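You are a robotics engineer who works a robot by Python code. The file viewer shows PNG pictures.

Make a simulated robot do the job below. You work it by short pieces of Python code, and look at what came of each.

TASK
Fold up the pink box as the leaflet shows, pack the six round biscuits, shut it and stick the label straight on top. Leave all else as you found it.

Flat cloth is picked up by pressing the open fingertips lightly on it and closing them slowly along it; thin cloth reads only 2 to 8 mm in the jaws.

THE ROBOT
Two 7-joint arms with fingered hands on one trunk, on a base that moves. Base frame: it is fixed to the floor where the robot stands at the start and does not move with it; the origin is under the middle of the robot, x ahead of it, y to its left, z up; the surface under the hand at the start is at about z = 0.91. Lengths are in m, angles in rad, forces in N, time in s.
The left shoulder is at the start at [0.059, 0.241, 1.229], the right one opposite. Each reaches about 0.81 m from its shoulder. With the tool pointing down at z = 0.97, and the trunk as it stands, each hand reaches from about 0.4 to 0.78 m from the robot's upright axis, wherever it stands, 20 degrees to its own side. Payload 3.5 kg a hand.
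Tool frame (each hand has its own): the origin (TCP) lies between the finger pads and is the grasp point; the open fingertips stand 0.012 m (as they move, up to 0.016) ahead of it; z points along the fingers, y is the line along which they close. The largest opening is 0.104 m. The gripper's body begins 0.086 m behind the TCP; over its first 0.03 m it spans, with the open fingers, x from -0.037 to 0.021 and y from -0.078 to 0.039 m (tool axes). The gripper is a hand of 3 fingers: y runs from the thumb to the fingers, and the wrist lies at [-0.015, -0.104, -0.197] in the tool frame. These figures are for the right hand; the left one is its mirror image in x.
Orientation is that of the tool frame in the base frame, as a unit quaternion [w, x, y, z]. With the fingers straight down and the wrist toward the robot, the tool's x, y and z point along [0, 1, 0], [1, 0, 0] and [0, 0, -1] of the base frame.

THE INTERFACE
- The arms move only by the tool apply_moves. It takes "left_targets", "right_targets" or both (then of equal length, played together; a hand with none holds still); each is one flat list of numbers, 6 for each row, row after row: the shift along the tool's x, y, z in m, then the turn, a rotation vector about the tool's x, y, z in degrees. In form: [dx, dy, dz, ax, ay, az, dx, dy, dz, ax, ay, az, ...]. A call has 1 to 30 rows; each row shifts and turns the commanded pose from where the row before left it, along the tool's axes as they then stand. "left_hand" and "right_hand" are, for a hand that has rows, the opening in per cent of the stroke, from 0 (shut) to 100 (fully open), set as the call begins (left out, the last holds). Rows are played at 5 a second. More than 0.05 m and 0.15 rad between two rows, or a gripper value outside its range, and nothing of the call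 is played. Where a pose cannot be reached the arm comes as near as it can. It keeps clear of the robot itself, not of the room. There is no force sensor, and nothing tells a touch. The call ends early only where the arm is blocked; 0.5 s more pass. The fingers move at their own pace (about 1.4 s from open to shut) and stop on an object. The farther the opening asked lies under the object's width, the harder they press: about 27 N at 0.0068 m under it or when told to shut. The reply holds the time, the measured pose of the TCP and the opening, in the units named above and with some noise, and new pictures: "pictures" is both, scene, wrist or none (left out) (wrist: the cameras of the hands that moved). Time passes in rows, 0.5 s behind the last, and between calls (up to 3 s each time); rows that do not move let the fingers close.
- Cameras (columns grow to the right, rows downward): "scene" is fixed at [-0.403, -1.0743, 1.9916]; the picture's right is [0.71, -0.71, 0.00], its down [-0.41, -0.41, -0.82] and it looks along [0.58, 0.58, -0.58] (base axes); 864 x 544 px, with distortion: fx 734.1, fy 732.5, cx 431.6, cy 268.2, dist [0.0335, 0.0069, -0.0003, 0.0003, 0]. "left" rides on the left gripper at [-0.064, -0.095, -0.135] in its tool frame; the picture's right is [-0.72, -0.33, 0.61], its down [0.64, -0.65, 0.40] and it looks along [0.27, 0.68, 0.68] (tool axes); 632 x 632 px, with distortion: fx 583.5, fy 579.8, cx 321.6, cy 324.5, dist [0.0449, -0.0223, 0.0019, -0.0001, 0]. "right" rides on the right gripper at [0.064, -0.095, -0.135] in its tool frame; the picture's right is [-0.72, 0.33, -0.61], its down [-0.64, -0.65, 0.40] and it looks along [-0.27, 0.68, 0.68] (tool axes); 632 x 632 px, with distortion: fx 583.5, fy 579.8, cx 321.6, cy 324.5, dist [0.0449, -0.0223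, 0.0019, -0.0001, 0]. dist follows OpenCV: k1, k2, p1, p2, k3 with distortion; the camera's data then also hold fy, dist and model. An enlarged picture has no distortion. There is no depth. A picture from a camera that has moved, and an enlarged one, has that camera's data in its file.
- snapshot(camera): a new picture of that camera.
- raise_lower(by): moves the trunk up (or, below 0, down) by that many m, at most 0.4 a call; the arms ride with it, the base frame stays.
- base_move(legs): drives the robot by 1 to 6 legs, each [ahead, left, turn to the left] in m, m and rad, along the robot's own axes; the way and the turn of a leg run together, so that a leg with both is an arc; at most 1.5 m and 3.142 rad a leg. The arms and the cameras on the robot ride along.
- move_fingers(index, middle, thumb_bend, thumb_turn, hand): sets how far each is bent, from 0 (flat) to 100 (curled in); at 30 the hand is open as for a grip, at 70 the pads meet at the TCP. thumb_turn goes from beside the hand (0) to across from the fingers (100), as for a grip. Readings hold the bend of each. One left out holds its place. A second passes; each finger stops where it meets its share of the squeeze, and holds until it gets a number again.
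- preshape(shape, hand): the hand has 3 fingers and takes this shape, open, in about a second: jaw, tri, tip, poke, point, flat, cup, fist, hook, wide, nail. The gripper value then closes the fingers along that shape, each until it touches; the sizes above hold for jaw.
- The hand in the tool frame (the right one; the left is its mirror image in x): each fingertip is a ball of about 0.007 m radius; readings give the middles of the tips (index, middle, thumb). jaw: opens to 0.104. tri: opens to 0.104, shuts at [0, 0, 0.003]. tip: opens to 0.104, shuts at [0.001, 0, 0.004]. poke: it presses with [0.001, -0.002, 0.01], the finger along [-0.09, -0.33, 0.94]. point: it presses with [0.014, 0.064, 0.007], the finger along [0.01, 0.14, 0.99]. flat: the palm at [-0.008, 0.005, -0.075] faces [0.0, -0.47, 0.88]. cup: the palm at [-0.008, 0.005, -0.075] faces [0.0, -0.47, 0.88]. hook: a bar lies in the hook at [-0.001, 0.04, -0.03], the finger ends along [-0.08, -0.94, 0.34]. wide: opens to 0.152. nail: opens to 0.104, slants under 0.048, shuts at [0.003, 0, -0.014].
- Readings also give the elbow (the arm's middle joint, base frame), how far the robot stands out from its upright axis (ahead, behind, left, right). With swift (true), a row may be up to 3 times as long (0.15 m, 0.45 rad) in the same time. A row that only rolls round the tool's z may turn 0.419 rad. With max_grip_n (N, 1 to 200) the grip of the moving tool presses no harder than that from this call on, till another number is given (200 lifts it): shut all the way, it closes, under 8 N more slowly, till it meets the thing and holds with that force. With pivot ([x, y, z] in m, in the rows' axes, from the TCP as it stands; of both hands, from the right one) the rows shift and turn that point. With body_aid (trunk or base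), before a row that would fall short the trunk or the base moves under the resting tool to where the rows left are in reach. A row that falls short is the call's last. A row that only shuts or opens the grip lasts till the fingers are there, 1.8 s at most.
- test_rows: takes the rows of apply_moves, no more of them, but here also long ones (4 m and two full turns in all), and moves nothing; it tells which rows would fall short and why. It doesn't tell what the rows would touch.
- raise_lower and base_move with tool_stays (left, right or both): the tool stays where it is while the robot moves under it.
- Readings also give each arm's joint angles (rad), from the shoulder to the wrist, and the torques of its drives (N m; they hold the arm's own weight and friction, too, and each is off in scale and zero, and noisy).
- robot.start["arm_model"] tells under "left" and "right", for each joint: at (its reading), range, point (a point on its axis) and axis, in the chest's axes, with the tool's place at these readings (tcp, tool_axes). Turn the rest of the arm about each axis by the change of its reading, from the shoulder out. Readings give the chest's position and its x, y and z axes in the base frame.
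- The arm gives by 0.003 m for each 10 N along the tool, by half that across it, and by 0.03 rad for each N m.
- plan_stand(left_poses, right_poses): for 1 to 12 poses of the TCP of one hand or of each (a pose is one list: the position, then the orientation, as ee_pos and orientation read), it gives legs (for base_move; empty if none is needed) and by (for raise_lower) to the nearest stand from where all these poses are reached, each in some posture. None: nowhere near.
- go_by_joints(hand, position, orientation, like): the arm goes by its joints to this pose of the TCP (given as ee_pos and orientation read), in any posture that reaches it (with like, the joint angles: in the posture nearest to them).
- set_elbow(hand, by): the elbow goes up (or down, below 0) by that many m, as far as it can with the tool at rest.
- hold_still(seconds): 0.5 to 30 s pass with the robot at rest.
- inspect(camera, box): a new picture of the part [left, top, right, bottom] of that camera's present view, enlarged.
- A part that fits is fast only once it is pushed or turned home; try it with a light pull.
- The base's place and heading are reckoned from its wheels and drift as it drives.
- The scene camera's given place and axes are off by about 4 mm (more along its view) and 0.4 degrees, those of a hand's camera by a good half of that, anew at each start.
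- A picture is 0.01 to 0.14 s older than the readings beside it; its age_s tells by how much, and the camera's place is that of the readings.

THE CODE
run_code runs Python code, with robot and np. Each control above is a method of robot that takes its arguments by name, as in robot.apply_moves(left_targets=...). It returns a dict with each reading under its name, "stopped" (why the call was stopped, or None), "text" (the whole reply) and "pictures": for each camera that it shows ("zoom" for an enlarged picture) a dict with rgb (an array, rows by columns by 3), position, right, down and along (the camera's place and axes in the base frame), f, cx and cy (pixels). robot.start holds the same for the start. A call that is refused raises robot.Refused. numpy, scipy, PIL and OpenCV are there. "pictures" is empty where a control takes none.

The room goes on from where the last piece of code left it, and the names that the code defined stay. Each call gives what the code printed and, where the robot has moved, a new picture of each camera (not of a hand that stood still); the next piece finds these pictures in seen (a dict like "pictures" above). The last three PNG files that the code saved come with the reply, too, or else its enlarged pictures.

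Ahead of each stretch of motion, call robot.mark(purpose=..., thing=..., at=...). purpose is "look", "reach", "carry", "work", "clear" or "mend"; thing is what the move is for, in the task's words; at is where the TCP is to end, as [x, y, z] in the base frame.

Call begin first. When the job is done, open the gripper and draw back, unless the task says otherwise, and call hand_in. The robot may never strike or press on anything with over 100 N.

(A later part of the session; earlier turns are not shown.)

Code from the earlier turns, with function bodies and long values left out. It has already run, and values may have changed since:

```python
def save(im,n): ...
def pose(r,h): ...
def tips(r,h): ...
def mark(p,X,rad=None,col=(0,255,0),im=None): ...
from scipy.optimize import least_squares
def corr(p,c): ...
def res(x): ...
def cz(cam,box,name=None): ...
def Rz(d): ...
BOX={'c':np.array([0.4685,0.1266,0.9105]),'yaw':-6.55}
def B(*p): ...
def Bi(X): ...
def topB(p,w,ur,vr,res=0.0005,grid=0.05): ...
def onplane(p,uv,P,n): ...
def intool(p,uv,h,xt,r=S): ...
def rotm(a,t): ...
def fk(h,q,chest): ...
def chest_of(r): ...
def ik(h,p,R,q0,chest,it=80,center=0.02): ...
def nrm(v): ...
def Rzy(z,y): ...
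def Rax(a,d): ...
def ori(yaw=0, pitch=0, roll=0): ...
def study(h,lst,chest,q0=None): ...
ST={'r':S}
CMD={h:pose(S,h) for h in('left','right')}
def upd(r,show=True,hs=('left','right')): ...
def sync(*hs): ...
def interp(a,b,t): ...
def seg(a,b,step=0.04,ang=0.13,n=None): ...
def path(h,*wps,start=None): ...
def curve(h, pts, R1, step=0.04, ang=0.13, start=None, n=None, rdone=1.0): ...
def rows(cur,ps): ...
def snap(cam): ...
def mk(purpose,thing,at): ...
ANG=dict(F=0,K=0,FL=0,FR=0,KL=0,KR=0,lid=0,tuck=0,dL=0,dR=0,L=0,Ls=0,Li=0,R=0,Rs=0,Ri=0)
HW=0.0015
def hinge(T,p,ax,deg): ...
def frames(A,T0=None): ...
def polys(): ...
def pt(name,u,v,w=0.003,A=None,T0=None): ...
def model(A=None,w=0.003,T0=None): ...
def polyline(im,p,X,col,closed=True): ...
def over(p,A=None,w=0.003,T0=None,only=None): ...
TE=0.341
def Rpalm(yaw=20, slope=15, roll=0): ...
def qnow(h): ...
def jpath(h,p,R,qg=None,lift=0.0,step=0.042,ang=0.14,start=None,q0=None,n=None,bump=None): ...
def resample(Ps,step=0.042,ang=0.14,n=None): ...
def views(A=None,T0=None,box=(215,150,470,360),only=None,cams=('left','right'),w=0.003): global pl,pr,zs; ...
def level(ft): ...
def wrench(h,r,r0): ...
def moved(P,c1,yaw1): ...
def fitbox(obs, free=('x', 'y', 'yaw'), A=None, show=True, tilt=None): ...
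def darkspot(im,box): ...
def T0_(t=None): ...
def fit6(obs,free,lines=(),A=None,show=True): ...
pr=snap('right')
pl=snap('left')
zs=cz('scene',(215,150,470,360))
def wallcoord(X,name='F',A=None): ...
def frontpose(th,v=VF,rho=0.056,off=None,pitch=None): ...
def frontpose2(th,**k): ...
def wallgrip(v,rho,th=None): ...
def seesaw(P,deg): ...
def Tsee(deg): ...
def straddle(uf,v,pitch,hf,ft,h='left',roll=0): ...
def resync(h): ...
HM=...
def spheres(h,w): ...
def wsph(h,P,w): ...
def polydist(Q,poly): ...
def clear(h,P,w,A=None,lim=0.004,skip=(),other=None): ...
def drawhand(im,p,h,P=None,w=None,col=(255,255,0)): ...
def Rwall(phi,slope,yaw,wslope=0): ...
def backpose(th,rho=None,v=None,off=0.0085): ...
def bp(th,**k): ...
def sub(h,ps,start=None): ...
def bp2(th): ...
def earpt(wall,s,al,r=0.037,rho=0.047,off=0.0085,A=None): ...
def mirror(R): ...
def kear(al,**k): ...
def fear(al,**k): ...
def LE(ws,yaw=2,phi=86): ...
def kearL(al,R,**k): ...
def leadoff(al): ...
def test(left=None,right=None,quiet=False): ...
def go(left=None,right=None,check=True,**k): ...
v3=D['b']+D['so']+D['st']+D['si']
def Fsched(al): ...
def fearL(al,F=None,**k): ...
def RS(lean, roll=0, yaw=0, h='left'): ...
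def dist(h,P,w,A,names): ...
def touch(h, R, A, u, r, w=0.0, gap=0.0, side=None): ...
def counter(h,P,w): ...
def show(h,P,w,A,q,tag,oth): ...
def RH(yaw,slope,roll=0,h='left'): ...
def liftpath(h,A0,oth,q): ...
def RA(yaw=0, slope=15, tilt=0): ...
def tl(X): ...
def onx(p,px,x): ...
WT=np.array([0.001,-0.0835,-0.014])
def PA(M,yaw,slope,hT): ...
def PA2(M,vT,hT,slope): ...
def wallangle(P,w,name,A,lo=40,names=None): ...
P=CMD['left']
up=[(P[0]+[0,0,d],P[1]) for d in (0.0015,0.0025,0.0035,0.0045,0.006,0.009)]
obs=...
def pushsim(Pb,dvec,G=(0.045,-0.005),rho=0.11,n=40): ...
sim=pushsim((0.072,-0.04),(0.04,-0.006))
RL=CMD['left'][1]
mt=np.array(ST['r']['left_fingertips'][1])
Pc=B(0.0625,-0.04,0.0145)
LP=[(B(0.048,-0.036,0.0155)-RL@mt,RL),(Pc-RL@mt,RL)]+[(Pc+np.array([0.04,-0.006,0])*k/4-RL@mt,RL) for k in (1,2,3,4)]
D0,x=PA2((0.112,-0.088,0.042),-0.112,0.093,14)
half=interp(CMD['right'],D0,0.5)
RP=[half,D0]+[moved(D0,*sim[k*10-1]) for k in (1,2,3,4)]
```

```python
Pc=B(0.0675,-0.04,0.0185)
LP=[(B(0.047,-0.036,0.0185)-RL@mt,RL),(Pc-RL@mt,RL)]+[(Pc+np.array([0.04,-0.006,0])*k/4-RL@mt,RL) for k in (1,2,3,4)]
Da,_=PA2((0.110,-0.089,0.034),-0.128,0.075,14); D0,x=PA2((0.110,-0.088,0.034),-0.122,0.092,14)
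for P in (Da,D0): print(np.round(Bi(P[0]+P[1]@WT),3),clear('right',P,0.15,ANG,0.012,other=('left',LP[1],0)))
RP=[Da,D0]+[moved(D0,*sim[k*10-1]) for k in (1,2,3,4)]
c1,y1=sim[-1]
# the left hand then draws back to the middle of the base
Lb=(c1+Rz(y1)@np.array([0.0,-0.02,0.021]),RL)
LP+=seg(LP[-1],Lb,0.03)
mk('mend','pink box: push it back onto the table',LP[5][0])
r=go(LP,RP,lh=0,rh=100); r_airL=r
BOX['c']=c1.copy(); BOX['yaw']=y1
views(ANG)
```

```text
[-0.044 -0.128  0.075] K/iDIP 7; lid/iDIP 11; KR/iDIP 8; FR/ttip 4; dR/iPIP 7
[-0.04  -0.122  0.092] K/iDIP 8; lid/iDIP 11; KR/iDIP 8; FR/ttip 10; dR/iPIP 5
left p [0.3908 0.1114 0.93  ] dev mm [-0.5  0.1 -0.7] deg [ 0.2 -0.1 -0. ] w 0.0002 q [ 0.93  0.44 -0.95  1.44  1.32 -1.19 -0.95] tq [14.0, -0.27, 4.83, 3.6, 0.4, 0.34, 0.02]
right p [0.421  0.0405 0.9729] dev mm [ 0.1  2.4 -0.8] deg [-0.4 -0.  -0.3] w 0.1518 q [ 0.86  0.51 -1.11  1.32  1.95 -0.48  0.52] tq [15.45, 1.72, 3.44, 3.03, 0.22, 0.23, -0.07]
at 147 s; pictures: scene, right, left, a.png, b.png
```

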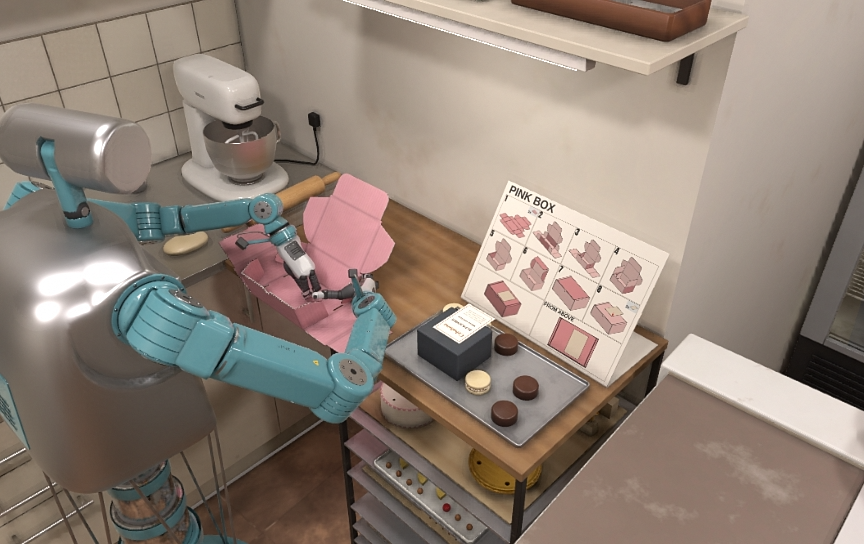

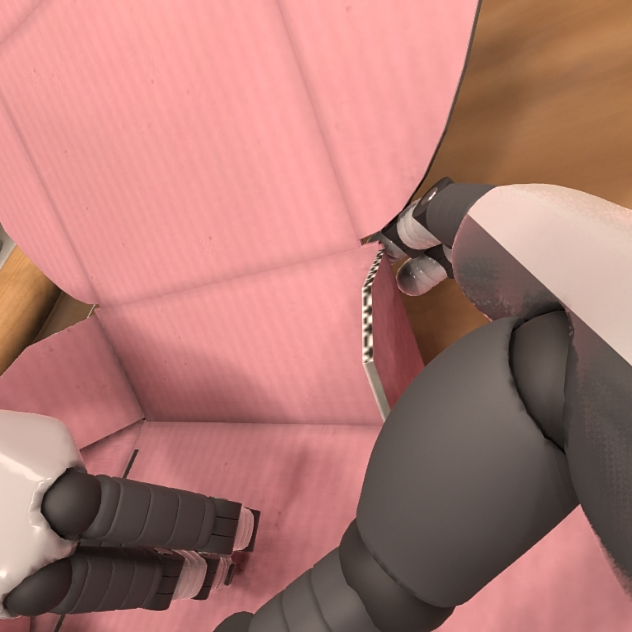

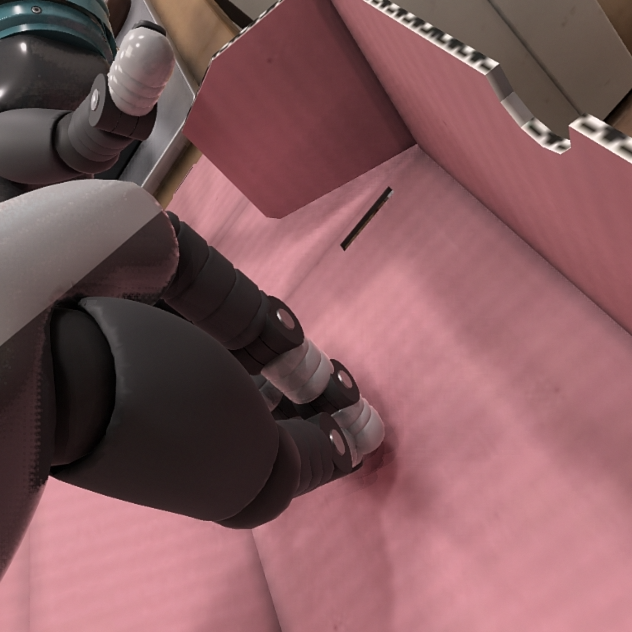

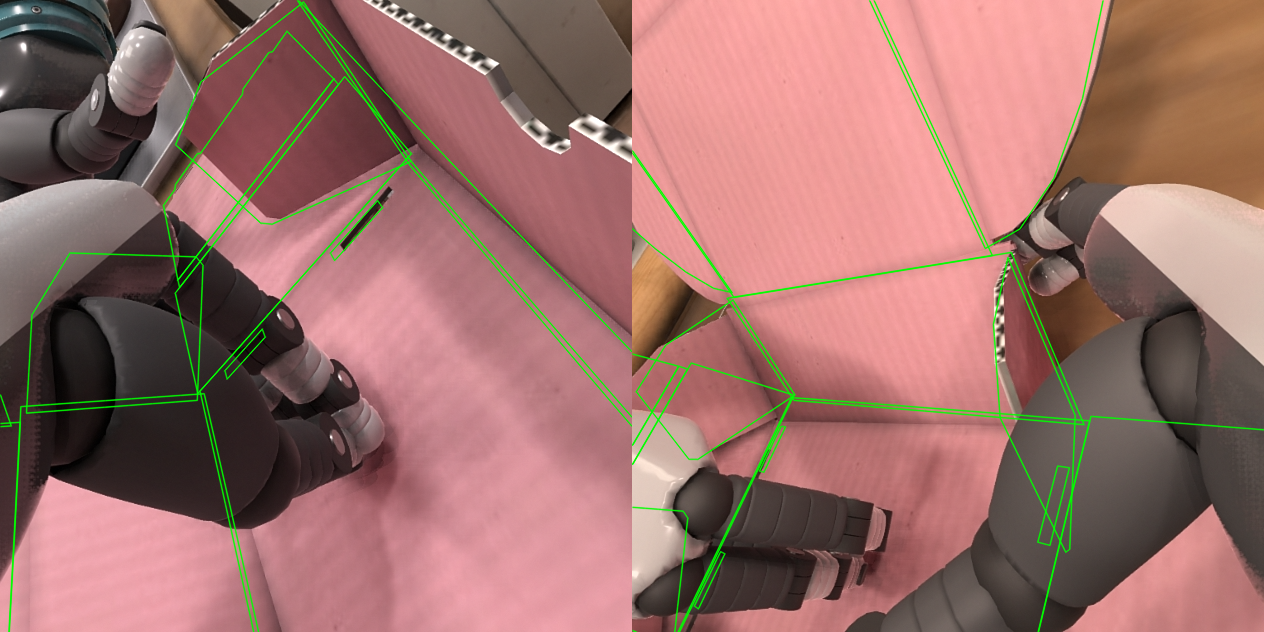

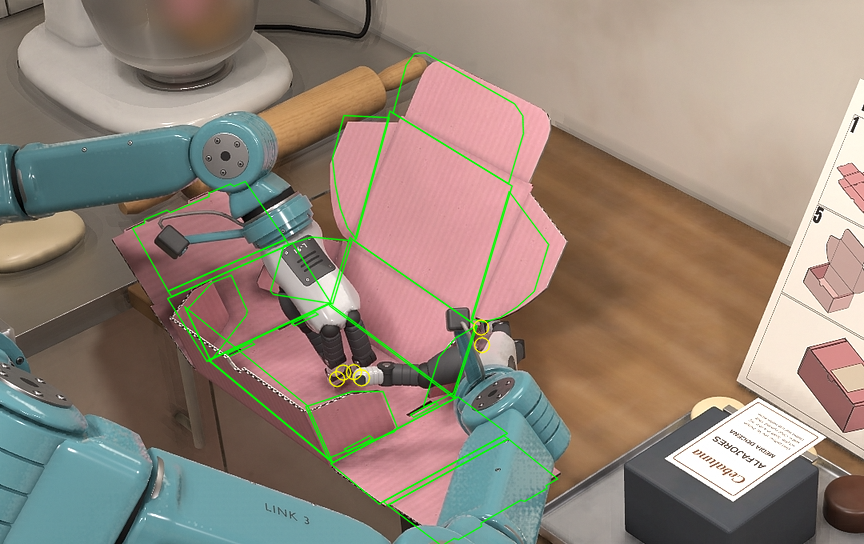

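```python
P=CMD['left']; tgt=(P[0]+[0,0,-0.0105],P[1])
mk('work','pink box: hold the base down',tgt[0])
r=go(path('left',(tgt[0],tgt[1],0.006)),None,lh=0); print(wrench('left',r,r_airL))
pl_old,pr_old=pl,pr
obs=[(pl,'base',(-.05,-.0965,.003),(391,188)),(pl,'base',(-.0225,-.0965,.003),(344,249)),(pr,'base',(.05,.0965,.003),(137,451)),(pr,'base',(.0685,.1,.003),(146,421)),
     (zs,'Ri',(.063,-v3,.003),(561,474)),(zs,'dR',(.247,-.1555,.003),(566,242)),(zs,'dL',(.247,.1555,.003),(346,123)),(zs,'Li',(-.063,v3,.003),(114,241)),
     (pl,'FR',(-.0755,-.164,.003),(266,216)),(pl,'FR',(-.123,-.164,.003),(185,134)),(pl,'FR',(-.1365,-.1395,.003),(212,59)),(zs,'F',(-.1415,-.1,.0015),(309,411)),(zs,'F',(-.1415,.1,.0015),(172,316)),(pr,'KR',(.123,-.164,.003),(364,361)),(pr,'K',(.1415,-.1,.003),(381,241))]
ANG.update(fit6(obs,['x','y','yaw','K','lid','L','F','FR','KR']))
views(ANG)
print(np.round(Bi(tips(ST['r'],'right')),4),np.round(Bi(tips(ST['r'],'left')),4))
```

```text
left p [0.3896 0.1116 0.9245] dev mm [-1.7  0.3  4.3] deg [-0.1 -0.  -0. ] w 0.0002 q [ 0.92  0.43 -0.95  1.42  1.32 -1.18 -0.97] tq [9.88, 1.2, 1.85, 1.83, -0.57, 0.0, -0.02]
[  1.96    -0.6597 -10.4221]
c [0.3824 0.1314 0.9097] yaw 0.23 {'pit': 0.0, 'rol': 0.0} {'K': 52.2, 'lid': 4.4, 'L': 34.4, 'F': 77.5, 'FR': 65.2, 'KR': 65.2} res mm [2.8 2.7 0.3 0.4 1.9 1.5 0.7 1.7 1.6 1.8 3.7 2.3 0.4 0.  2.2]
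[[ 0.1203 -0.0914  0.0506]
 [ 0.1172 -0.0948  0.0338]
 [-0.0371 -0.1179  0.0924]] [[ 0.0017 -0.0181  0.0115]
 [ 0.019  -0.024   0.0122]
 [ 0.0105 -0.0192  0.0138]]
at 148 s; pictures: scene, left, a.png, b.png
```

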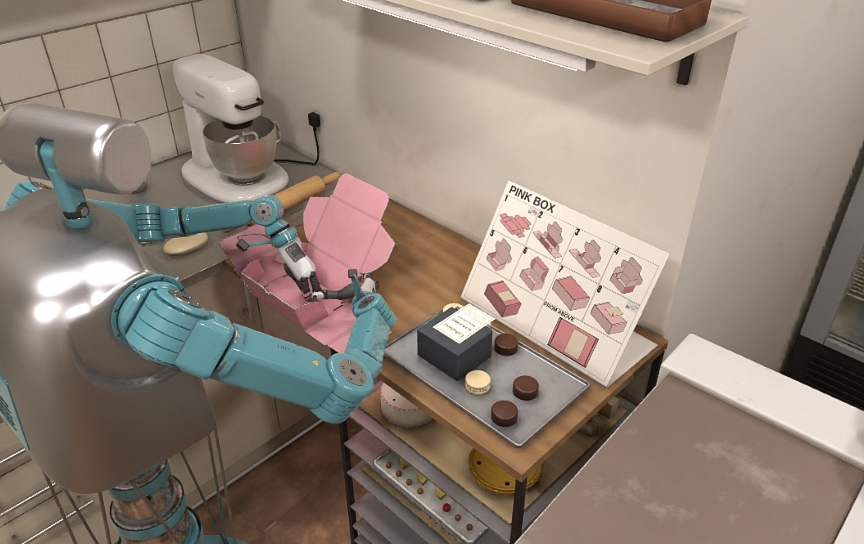

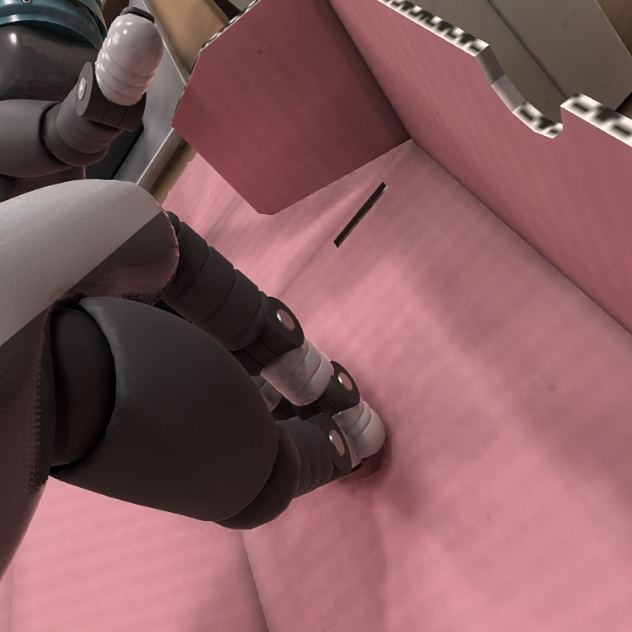

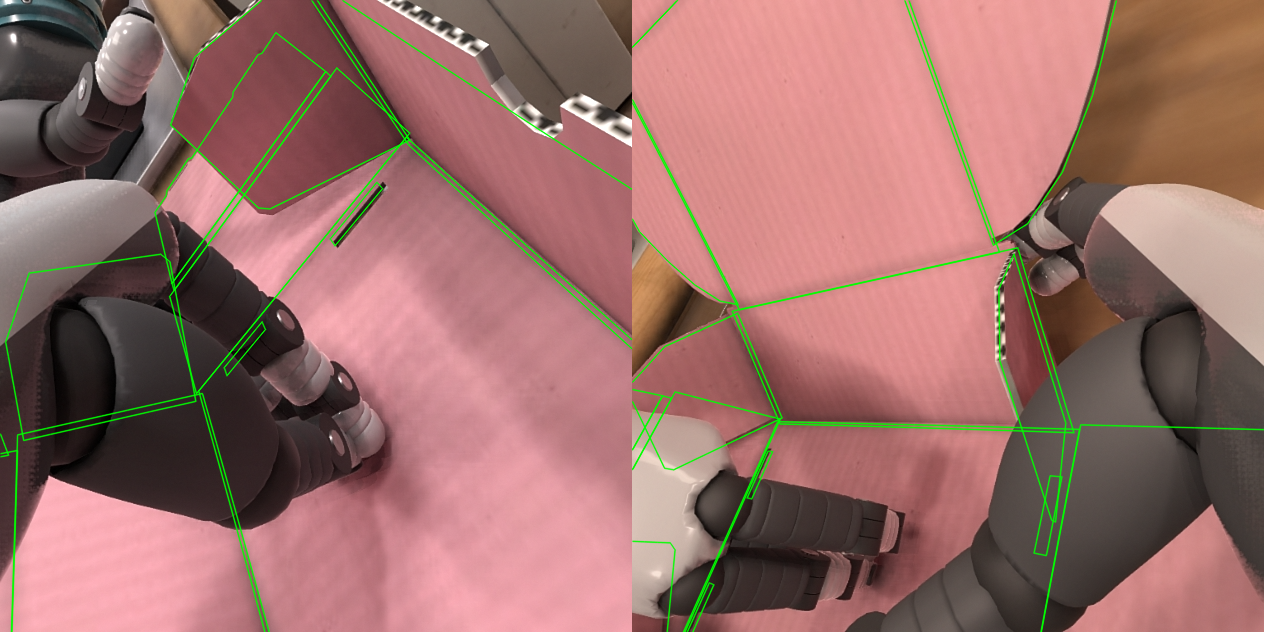

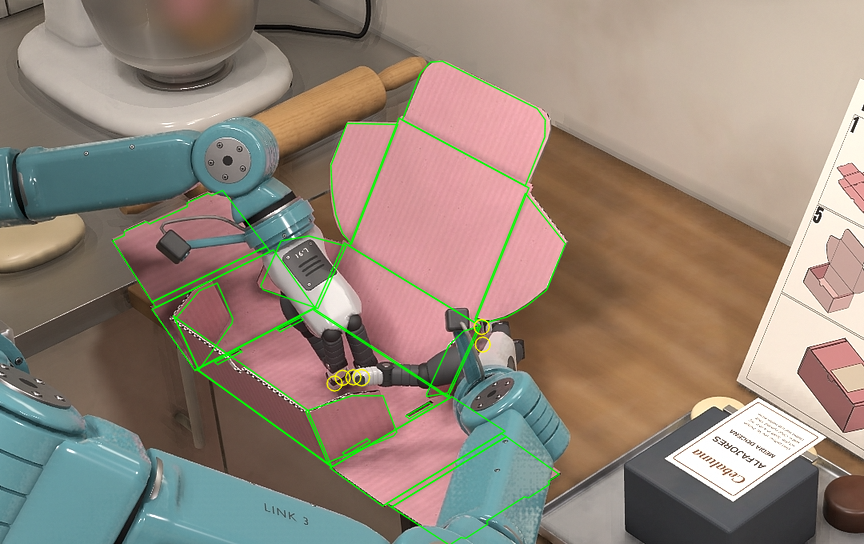

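```python
ks=[0.0,0.05,0.104,0.15]
def joint(f,j,w): return np.array([np.interp(w,ks,[HM[k][f][j][c] for k in ks]) for c in range(3)])
def solveD(F,al,K,pre,vM,hM=0.034,slope=16,back=0.011,du=-0.002,wfix=None):
    A=dict(ANG,F=F,FR=al,K=K,lid=2)
    C=pt('FR',-.1365,-.1395,HW,A=A)+Rz(BOX['yaw'])@np.array([du,0,0.0082-pre])
    def mkP(x):
        R=RA(x[0],slope,x[1]); w=x[2]/1000; t=joint('t',4,w); t=t+nrm(joint('t',3,w)-t)*back
        return (C-R@t,R),w
    def f(x):
        P,w=mkP(x); M=Bi(P[0]+P[1]@joint('m',3,w))
        n,X,r_=wsph('right',P,w); Q=wallcoord(X,'K',A); 
        sel=np.array([s[0] in 'im' for s in n]); 
        dv=np.maximum(-0.1-Q[:,1],0); dw=-Q[:,2]
        d=np.where(dw>0,np.hypot(dv,dw),np.where(dv>0,dv,dw))-r_
        d=np.where((dw<=0)&(dv>0.012),1,d)[sel].min()
        return [(M[1]-vM)*1000,(M[2]-hM)*1000,d*1000]
    s=least_squares(f,[8,18,135]); P,w=mkP(s.x)
    print((F,al,K),np.round(s.x,1),'rh %.0f'%(w/0.152*100),'T',np.round(Bi(P[0]+P[1]@joint('t',4,w)),3),'M',np.round(Bi(P[0]+P[1]@joint('m',3,w)),3),'res %.1f'%np.abs(s.fun).max(),'|',clear('right',P,w,A,0.008,other=('left',CMD['left'],0)))
    return P,w
DS=[solveD(77.5,65,86,-0.006,-0.088),solveD(77.5,65,87,0.0007,-0.088),solveD(82,73,88,0.001,-0.085),solveD(86.5,81,89,0.001,-0.08),solveD(91,88,90,0.001,-0.075)]
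```

```text
(77.5, 65, 86) [ 14.3  18.4 134.7] rh 89 T [-0.057 -0.109  0.09 ] M [ 0.079 -0.088  0.034] res 0.0 | K/mtip 0; KR/iDIP 1; FR/tIP 5
(77.5, 65, 87) [ 13.4  15.7 131.4] rh 86 T [-0.057 -0.109  0.083] M [ 0.079 -0.088  0.034] res 0.0 | K/iDIP -0; KR/iDIP 0; FR/ttip -2
(82, 73, 88) [ 12.5  15.6 122.6] rh 81 T [-0.048 -0.102  0.08 ] M [ 0.08  -0.085  0.034] res 0.0 | K/iDIP -0; KR/iDIP 1; FR/ttip -2
(86.5, 81, 89) [ 12.3  15.2 114.8] rh 75 T [-0.04  -0.096  0.077] M [ 0.081 -0.08   0.034] res 0.0 | K/iDIP -0; KR/iDIP 0; FR/ttip -2; dR/iPIP 7
(91, 88, 90) [ 12.2  14.3 107.8] rh 71 T [-0.033 -0.09   0.074] M [ 0.082 -0.075  0.034] res 0.0 | K/iDIP -0; lid/iDIP 7; KR/iDIP 0; FR/ttip -2; dR/iPIP 6
at 148 s; pictures: none, as the robot has not moved
```

```python
Pl,wl=solveD(77.5,65,85,0.0,-0.088)
Ph=(Pl[0]+[0,0,0.005],Pl[1])
mk('work','pink box: back wall upright',Ph[0])
r=go(None,path('right',(Ph[0],Ph[1],0.012)),rh=round(wl/0.152*100))
print(r['right_fingertips'],r['right_bend'],[np.round(joint(f,j,wl),4) for f,j in(('i',3),('m',3),('t',4))])
print(np.round(Bi(tips(r,'right')),4))
ANG.update(K=85,lid=2,L=28)
views(ANG)
z1=cz('left',[40,0,300,260]); save(over(z1,ANG,only=['FR']),'c.png')
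```

```text
(77.5, 65, 85) [ 13.4  15.8 133.6] rh 88 T [-0.057 -0.109  0.084] M [ 0.081 -0.088  0.034] res 0.0 | K/iDIP -0; KR/iDIP 0; FR/ttip -1
right p [0.3958 0.043  0.9767] dev mm [0.9 1.5 0.6] deg [-0.3 -0.5 -0.3] w 0.1436 q [ 0.9   0.6  -1.24  1.49  1.83 -0.35  0.68] tq [14.18, 0.59, 3.57, 3.74, 0.31, -0.13, -0.11]
[[0.0059, 0.0815, -0.0124], [-0.0114, 0.0778, -0.0079], [0.0018, -0.0751, -0.0082]] [15.0, 19.0, 1.0, 100.0] [array([ 0.0056,  0.0732, -0.0084]), array([-0.0107,  0.0729, -0.0059]), array([ 0.0006, -0.0749, -0.0083])]
[[ 0.0948 -0.0865  0.0552]
 [ 0.0869 -0.0884  0.0389]
 [-0.0567 -0.1062  0.0901]]
at 149 s; pictures: scene, right, a.png, b.png, c.png
```

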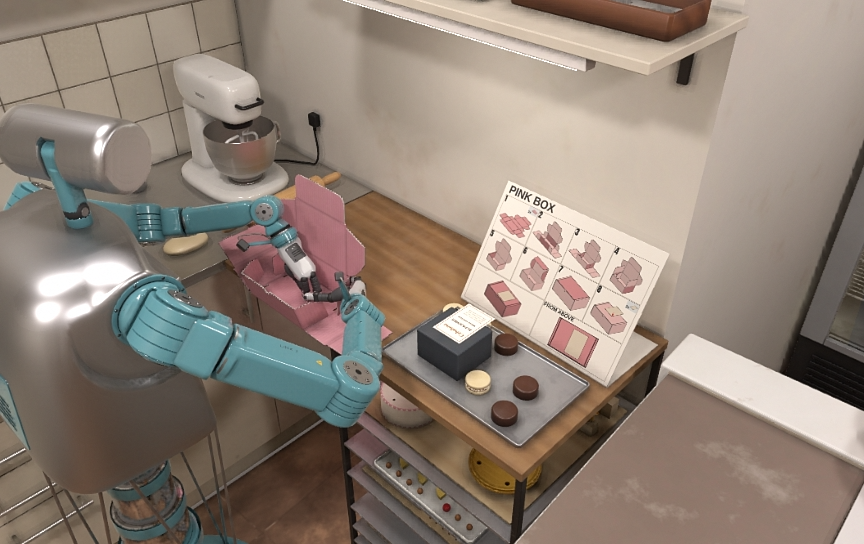

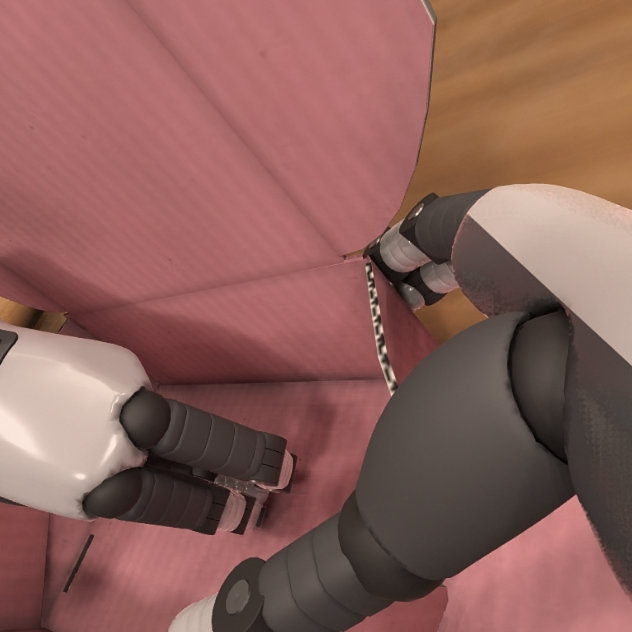

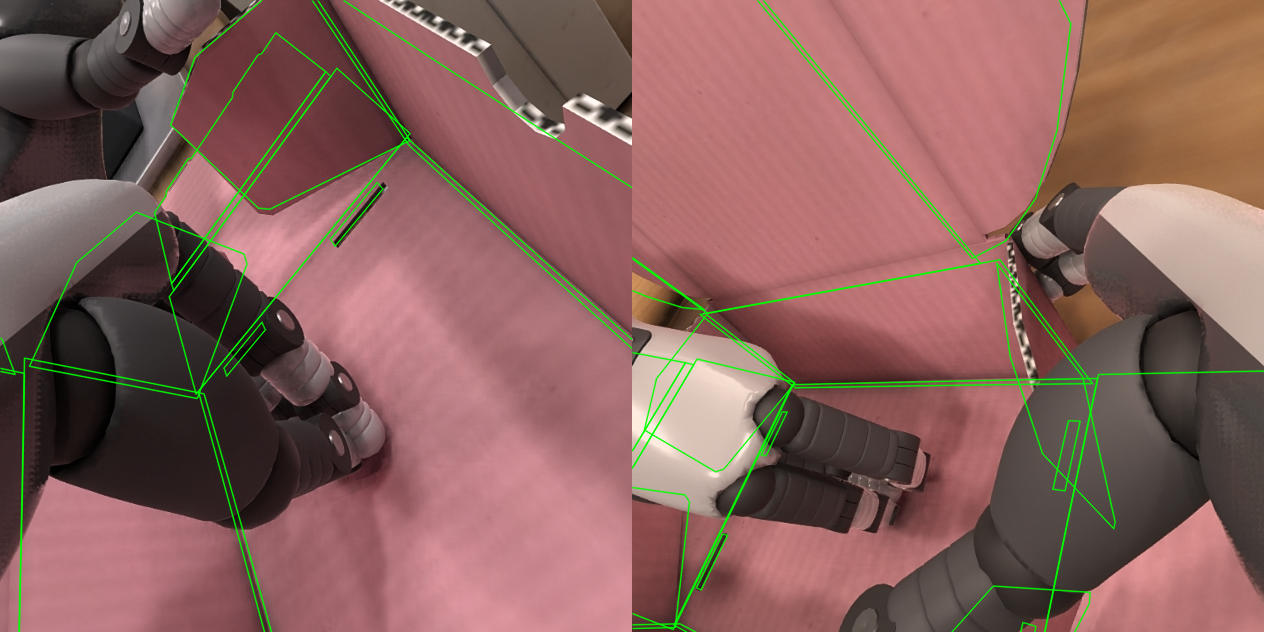

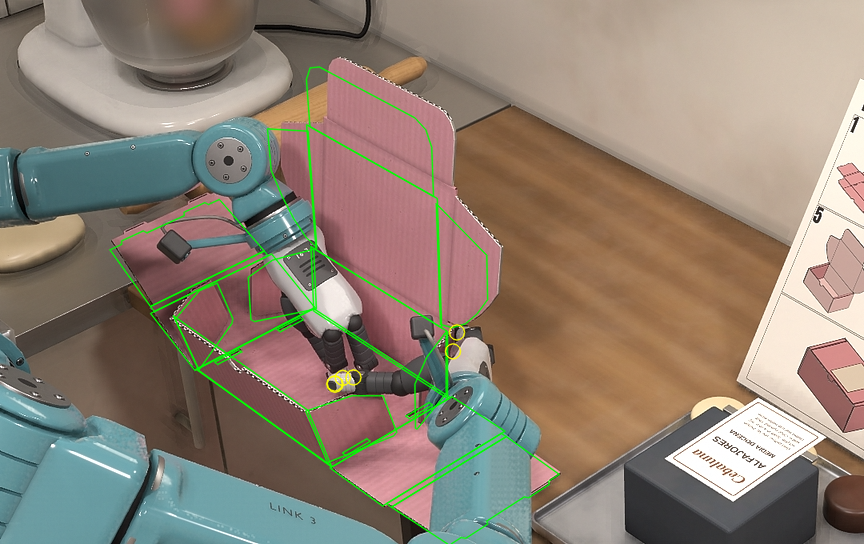

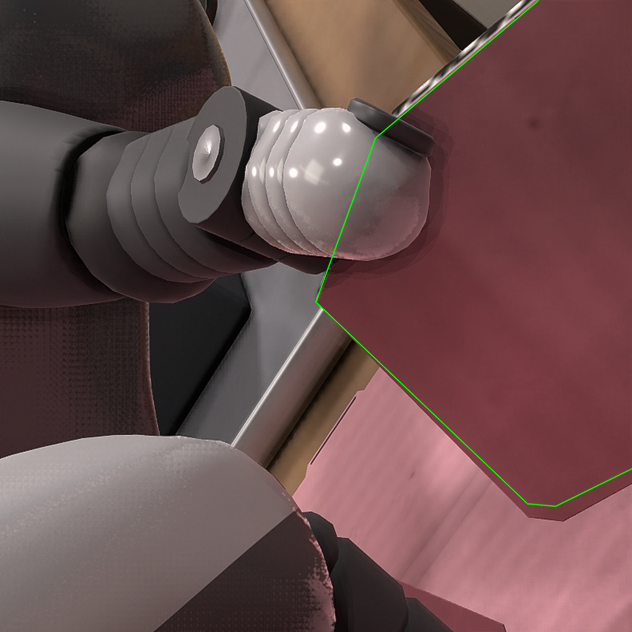

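```python
r=robot.snapshot(camera='right'); print([k for k in r.keys()])
if 'right_fingertips' in r:
    print(r['right_fingertips'],r['right_bend'],r['right_grip_width'],r['clock']); ST['r']=r
    print(np.round(Bi(tips(r,'right')),4))
views(ANG)
```

```text
['stopped', 'text', 'taken', 'pictures']
at 149 s; pictures: a.png, b.png
```

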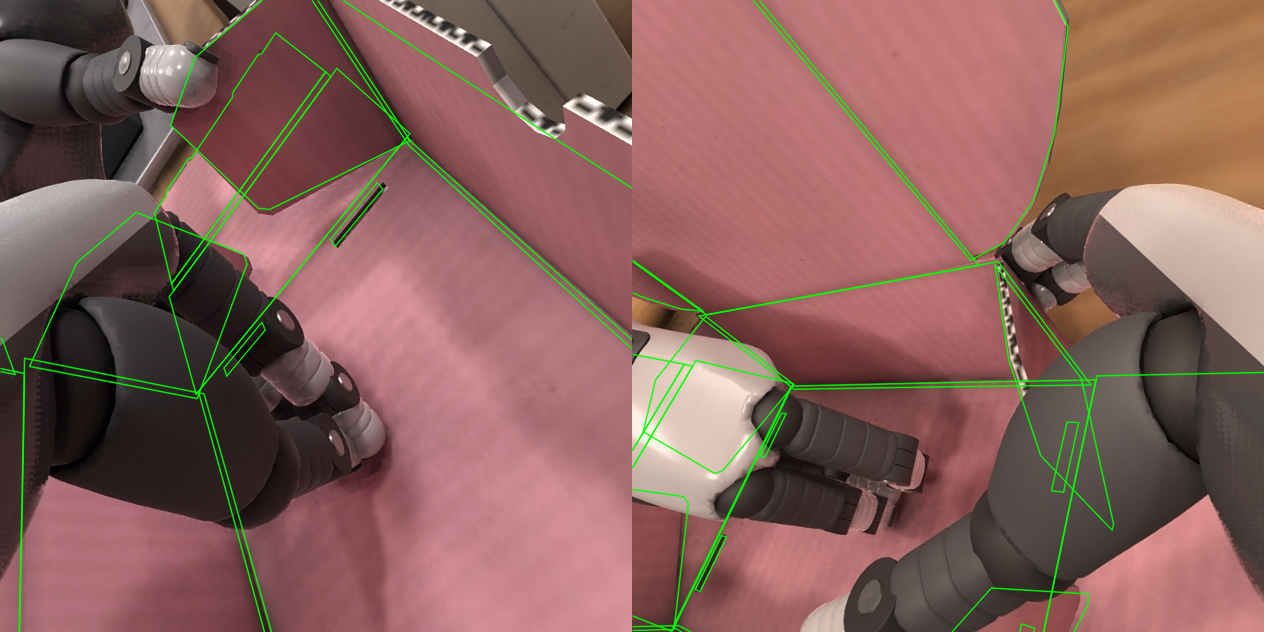

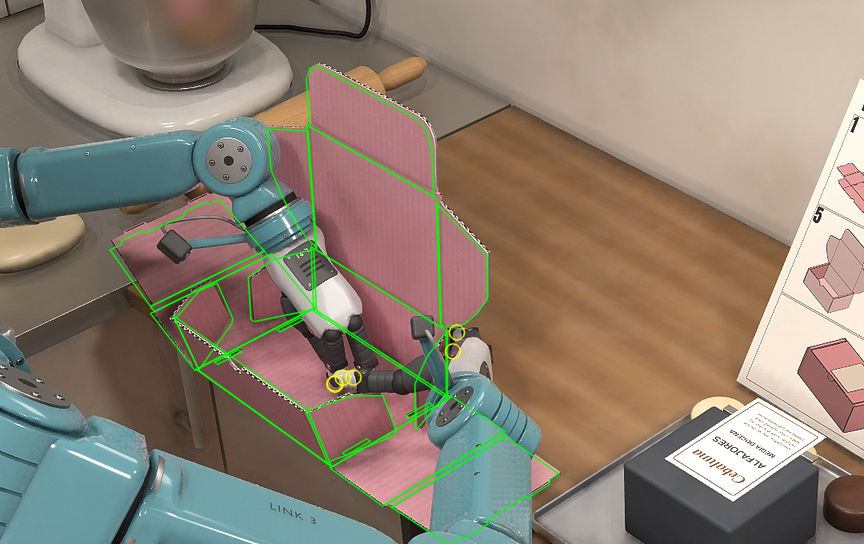

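```python
r=robot.hold_still(seconds=0.5); upd(r)
print(r['right_fingertips'],r['right_bend'],r['right_grip_width'])
print(np.round(Bi(tips(r,'right')),4), np.round(Bi(pt('FR',-.1365,-.1395,HW)),4))
```

```text
left p [0.3896 0.1114 0.9245] dev mm [-1.7  0.1  4.3] deg [-0.1  0.1 -0. ] w 0.0002 q [ 0.92  0.43 -0.95  1.42  1.32 -1.18 -0.97] tq [9.71, 1.28, 1.98, 1.51, -0.6, 0.04, -0.02]
right p [0.3927 0.0426 0.9766] dev mm [-2.2  1.1  0.5] deg [-0.3 -0.3 -0.3] w 0.1319 q [ 0.9   0.6  -1.24  1.5   1.83 -0.35  0.68] tq [14.12, 0.91, 4.12, 3.03, 0.28, 0.1, -0.2]
[[0.0062, 0.0758, -0.0065], [-0.0112, 0.0751, -0.0063], [-0.0008, -0.073, -0.0063]] [20.0, 21.0, 0.0, 100.0] 0.1319
[[ 0.085  -0.0819  0.055 ]
 [ 0.0808 -0.0875  0.039 ]
 [-0.0586 -0.1055  0.0867]] [-0.0469 -0.1157  0.076 ]
at 150 s; pictures: scene
```

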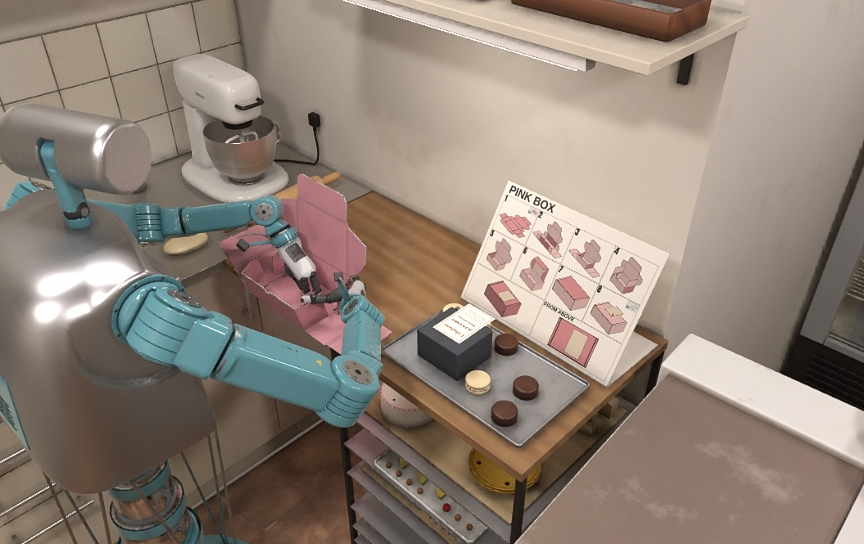

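```python
r_airR=ST['r']; P0=CMD['right']
tp=np.array(ST['r']['right_fingertips']); Tc=tp[2]+nrm(joint('t',3,0.132)-joint('t',4,0.132))*0.014
def corner(F,al): return pt('FR',-.1365,-.1395,HW,A=dict(ANG,F=F,FR=al))
C0=corner(77.5,65); T0=P0[0]+P0[1]@Tc; M0=P0[0]+P0[1]@tp[1]
arc=[]
for F,al,dz,dyaw,dt in[(77.5,65,-0.0035,0,0),(81,71,-0.004,-1.5,-0.6),(84.5,77,-0.004,-3,-1.2),(88,83,-0.004,-4.5,-1.8),(91,88,-0.0045,-6,-2.4)]:
    R=Rz(dyaw)@Rax(P0[1][:,2],dt)@P0[1]; T=T0+corner(F,al)-C0+[0,0,dz]; P=(T-R@Tc,R); arc.append(P)
    print(F,np.round(Bi(P[0]+R@tp[1]),3),np.round(Bi(P[0]+R@tp[2]),3),clear('right',P,0.134,dict(ANG,F=F,FR=al,K=wallangle(P,0.134,'K',ANG,45,['K','lid','dR'])),0.006,other=('left',CMD['left'],0)))
mk('work','pink box: front wall upright',arc[-1][0])
r=go(None,arc)
print(r['right_fingertips'],wrench('right',r,r_airR))
ANG.update(F=91,FR=88,K=68)
views(ANG)
```

```text
77.5 [ 0.083 -0.088  0.035] [-0.056 -0.107  0.083] K/iDIP -0; KR/iDIP 0; FR/ttip 0
81 [ 0.09  -0.087  0.034] [-0.05  -0.103  0.081] K/iDIP -0; KR/iDIP 0; FR/ttip -0
84.5 [ 0.097 -0.086  0.034] [-0.044 -0.098  0.079] K/iDIP -0; KR/iDIP 1; FR/ttip -0; dR/iPIP 5
88 [ 0.103 -0.085  0.033] [-0.039 -0.094  0.077] K/iDIP -1; KR/iDIP 0; FR/ttip -0; dR/iPIP 4
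91 [ 0.107 -0.084  0.032] [-0.035 -0.09   0.075] K/iDIP -1; lid/iDIP 6; KR/iDIP 0; FR/ttip -1; dR/iPIP 3
right p [0.4176 0.054  0.9692] dev mm [-0.8  1.9  2.2] deg [-0.4 -0.1 -0.3] w 0.1337 q [ 0.93  0.55 -1.31  1.44  1.72 -0.21  0.8 ] tq [14.57, 1.04, 3.37, 2.14, -0.12, 0.16, -0.31]
[[0.007, 0.0724, -0.0061], [-0.0107, 0.074, -0.0051], [-0.0001, -0.0747, -0.0076]] [ 3.68    2.4334 -3.589 ]
at 152 s; pictures: scene, right, a.png, b.png
```

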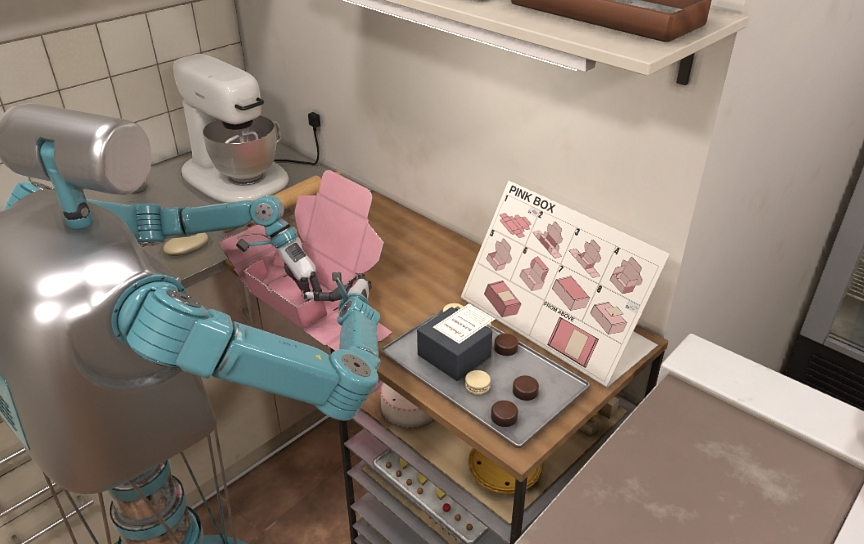

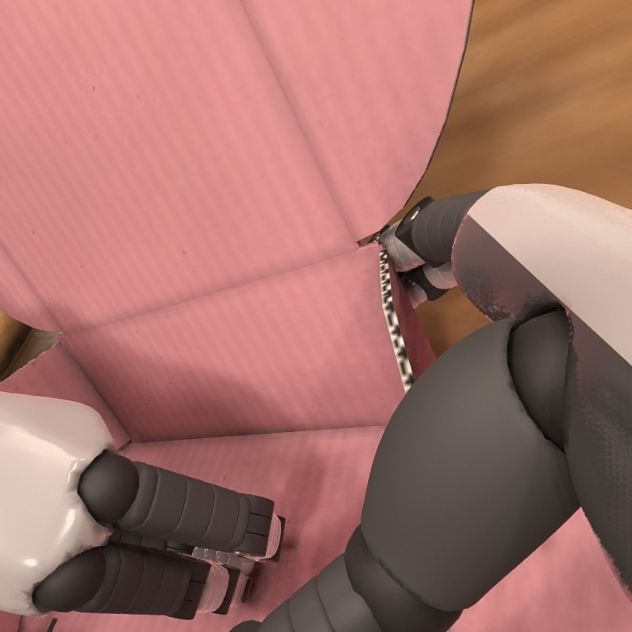

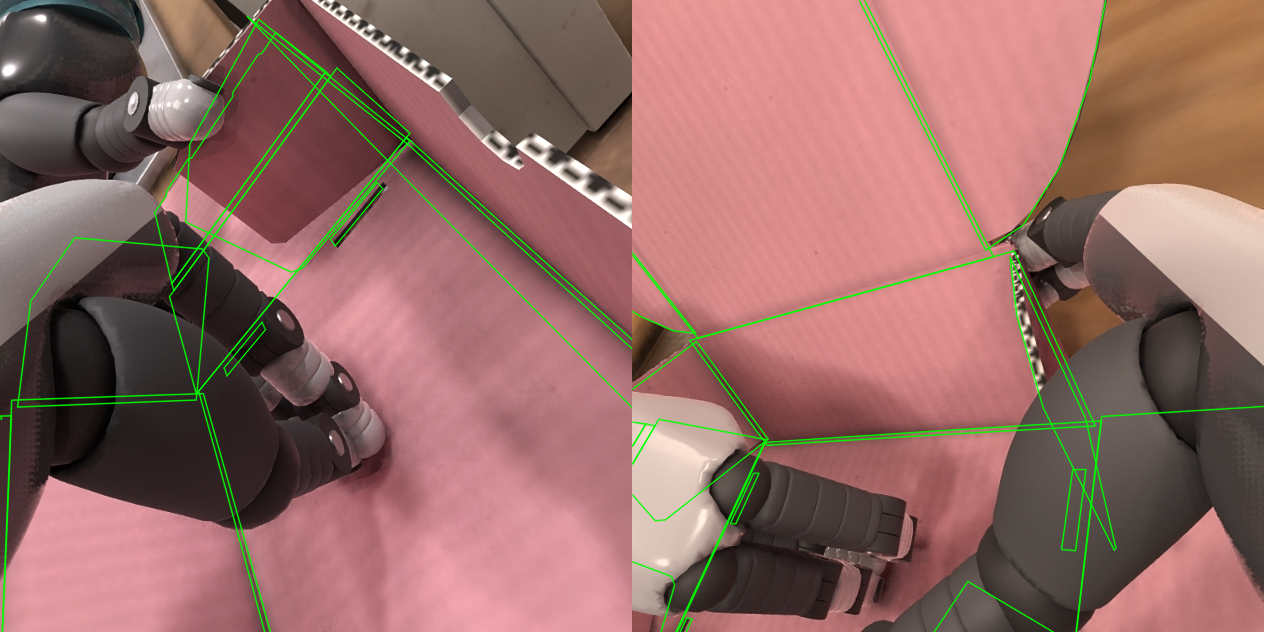

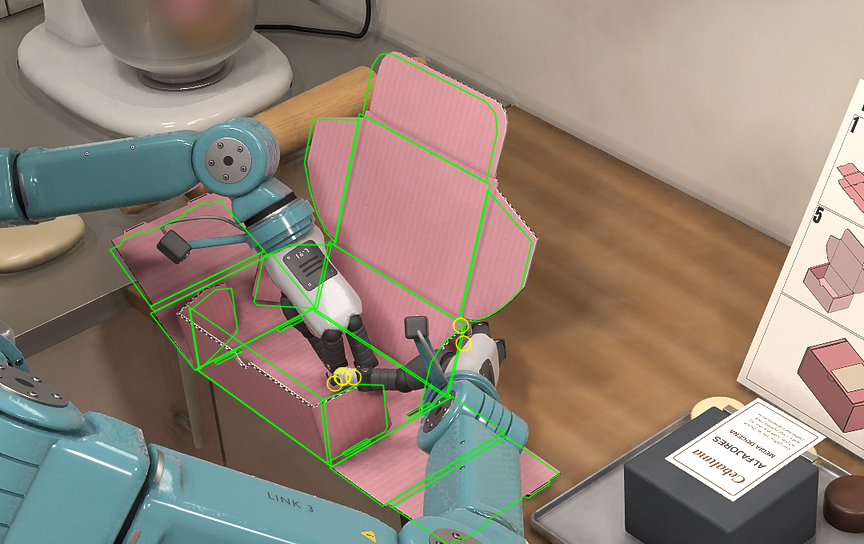

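```python
obs=[(pl,'FR',(-.0755,-.164,.003),(272,242)),(pl,'FR',(-.123,-.164,.003),(178,174)),(zs,'F',(-.1415,-.1,.0015),(316,405)),(zs,'F',(-.1415,.1,.0015),(179,313)),(zs,'dR',(.247,-.1555,.003),(537,239)),(pr,'K',(.1415,-.1,.003),(381,243)),(zs,'Li',(-.063,v3,.003),(110,247))]
ANG.update(fit6(obs,['K','L','F','FR']))
print(np.round(Bi(tips(ST['r'],'right')),4), np.round(Bi(corner(ANG['F'],ANG['FR'])),4))
z1=cz('left',[100,20,300,220]); z2=cz('scene',[295,275,355,325]); save(over(z1,ANG,only=['FR']),'c.png'); save(over(z2,ANG,only=['FR','F']),'d.png')
```

```text
c [0.3824 0.1314 0.9097] yaw 0.23 {'pit': 0.0, 'rol': 0.0} {'K': 65.7, 'L': 29.6, 'F': 84.5, 'FR': 76.3} res mm [0.6 1.7 1.3 1.9 1.7 1.7 0.1]
[[ 0.1075 -0.0772  0.0518]
 [ 0.1055 -0.0814  0.0346]
 [-0.037  -0.089   0.0781]] [-0.0354 -0.1082  0.073 ]
at 152 s; pictures: c.png, d.png
```

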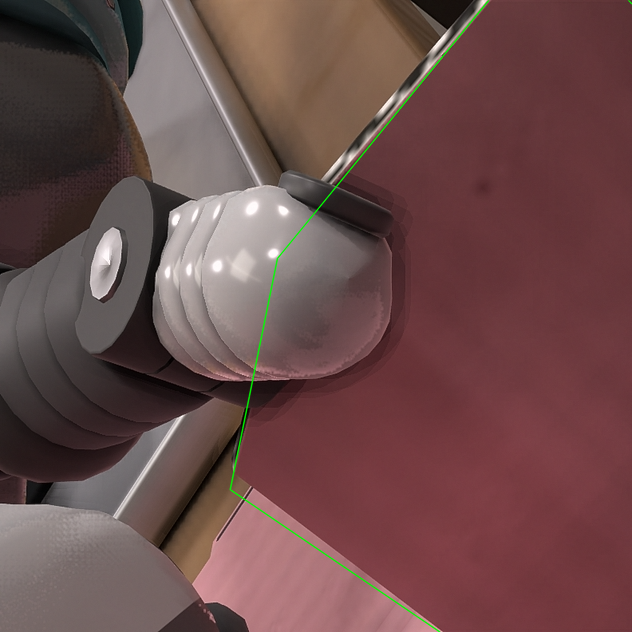

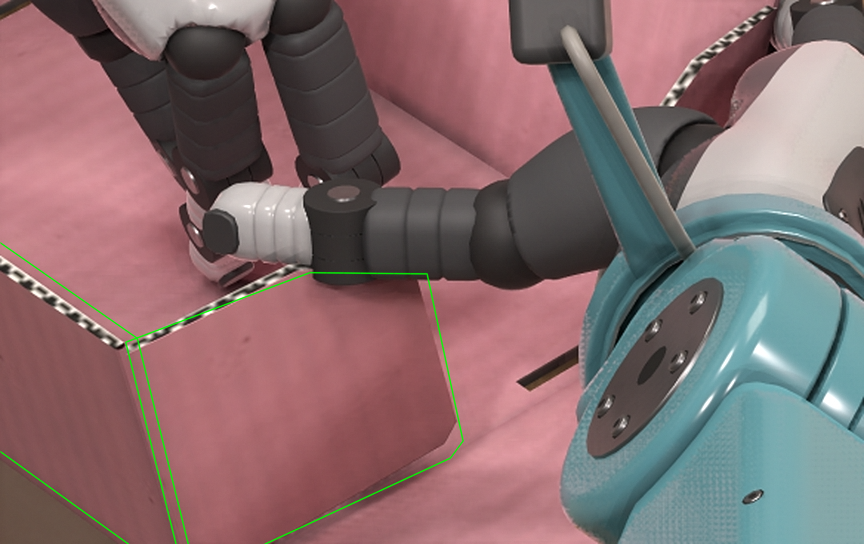

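```python
Pm=pose(ST['r'],'right'); print(dist('right',Pm,0.134,ANG,['FR']))
tp=np.array(ST['r']['right_fingertips']); ax_=nrm(joint('t',3,0.134)-joint('t',4,0.134)); Tc=tp[2]+ax_*0.005
def edgept(F,al,rho): return pt('FR',-(.1395-0.003*rho/0.041),-(.0985+rho),HW,A=dict(ANG,F=F,FR=al))
OFFR=np.array([-0.001,0.0015,0.0003])
def solveT(F,al,dz,vM,hM,rho=0.032,slope=18):
    C=edgept(F,al,rho)+[0,0,0.0075+dz]
    def mkP(x): R=RA(x[0],slope,x[1]); return (C-R@Tc,R)
    def f(x):
        P=mkP(x); M=Bi(P[0]+P[1]@tp[1]); return [(M[1]-vM)*1000,(M[2]-hM)*1000]
    s=least_squares(f,[8,18]); P=mkP(s.x); K=wallangle(P,0.134,'K',ANG,45,['K','lid','dR']); A=dict(ANG,F=F,FR=al,K=K)
    print((F,al),np.round(s.x,1),'K',K,'T',np.round(Bi(P[0]+P[1]@tp[2]),4),'M',np.round(Bi(P[0]+P[1]@tp[1]),3),dist('right',P,0.134,A,['FR']),clear('right',P,0.134,A,0.005,skip=('FR','K','KR')))
    return (P[0]-OFFR,P[1])
hov=solveT(77.5,70,0.006,-0.091,0.036)
arc=[solveT(77.5,70,-0.002,-0.091,0.036),solveT(81,75,-0.0025,-0.089,0.036),solveT(84.5,80,-0.0025,-0.088,0.035),solveT(88,85,-0.0025,-0.087,0.034),solveT(91,90,-0.0025,-0.086,0.033)]
```

```text
(np.float64(0.0026096433359400276), 'FR', 'tIP')
(77.5, 70) [12.1 17.3] K 84.5 T [-0.0578 -0.1061  0.0884] M [ 0.081 -0.091  0.036] (np.float64(0.004660123030888691), 'FR', 'ttip') 
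(77.5, 70) [10.8 13.8] K 83.0 T [-0.0577 -0.1061  0.0802] M [ 0.084 -0.091  0.036] (np.float64(-0.0027202374031357647), 'FR', 'ttip') 
(81, 75) [10.3 13.2] K 78.5 T [-0.0524 -0.1034  0.0788] M [ 0.09  -0.089  0.036] (np.float64(-0.002904363636806335), 'FR', 'ttip') 
(84.5, 80) [ 9.6 13. ] K 74.0 T [-0.0474 -0.1007  0.0775] M [ 0.095 -0.088  0.035] (np.float64(-0.0028533253045072513), 'FR', 'ttip') 
(88, 85) [ 8.7 12.8] K 70.5 T [-0.0427 -0.0979  0.0758] M [ 0.1   -0.087  0.034] (np.float64(-0.002833055685957247), 'FR', 'ttip') dR/iPIP 5
(91, 90) [ 7.9 12.5] K 67.5 T [-0.0389 -0.095   0.0742] M [ 0.104 -0.086  0.033] (np.float64(-0.0028442137661403404), 'FR', 'ttip') dR/iPIP 4
at 152 s; pictures: none, as the robot has not moved
```

```python
P=CMD['right']; up=(P[0]+[-0.007,-0.003,0.007],interp(P,hov,0.35)[1])
mk('mend','pink box: seat the thumb on the front ear',hov[0])
r=go(None,path('right',(*up,0.012),(*hov,0.012))); r_airR=r
ANG.update(F=77.5,FR=70,K=84.5)
views(ANG)
print(np.round(Bi(tips(r,'right')),4),r['right_fingertips'])
z2=cz('scene',[295,275,355,325]); save(over(z2,ANG,only=['FR','F']),'d.png')
```

```text
right p [0.3951 0.0418 0.976 ] dev mm [-0.6  2.6  1.6] deg [-0.3 -0.2 -0.1] w 0.1348 q [ 0.99  0.63 -1.36  1.53  1.72 -0.29  0.88] tq [13.56, 1.4, 3.9, 2.7, 0.19, -0.05, -0.17]
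[[ 0.0859 -0.0861  0.053 ]
 [ 0.0836 -0.0911  0.037 ]
 [-0.0584 -0.1042  0.0892]] [[0.0057, 0.0743, -0.007], [-0.0111, 0.076, -0.0062], [-0.0003, -0.0754, -0.0068]]
at 153 s; pictures: scene, right, a.png, b.png, d.png
```

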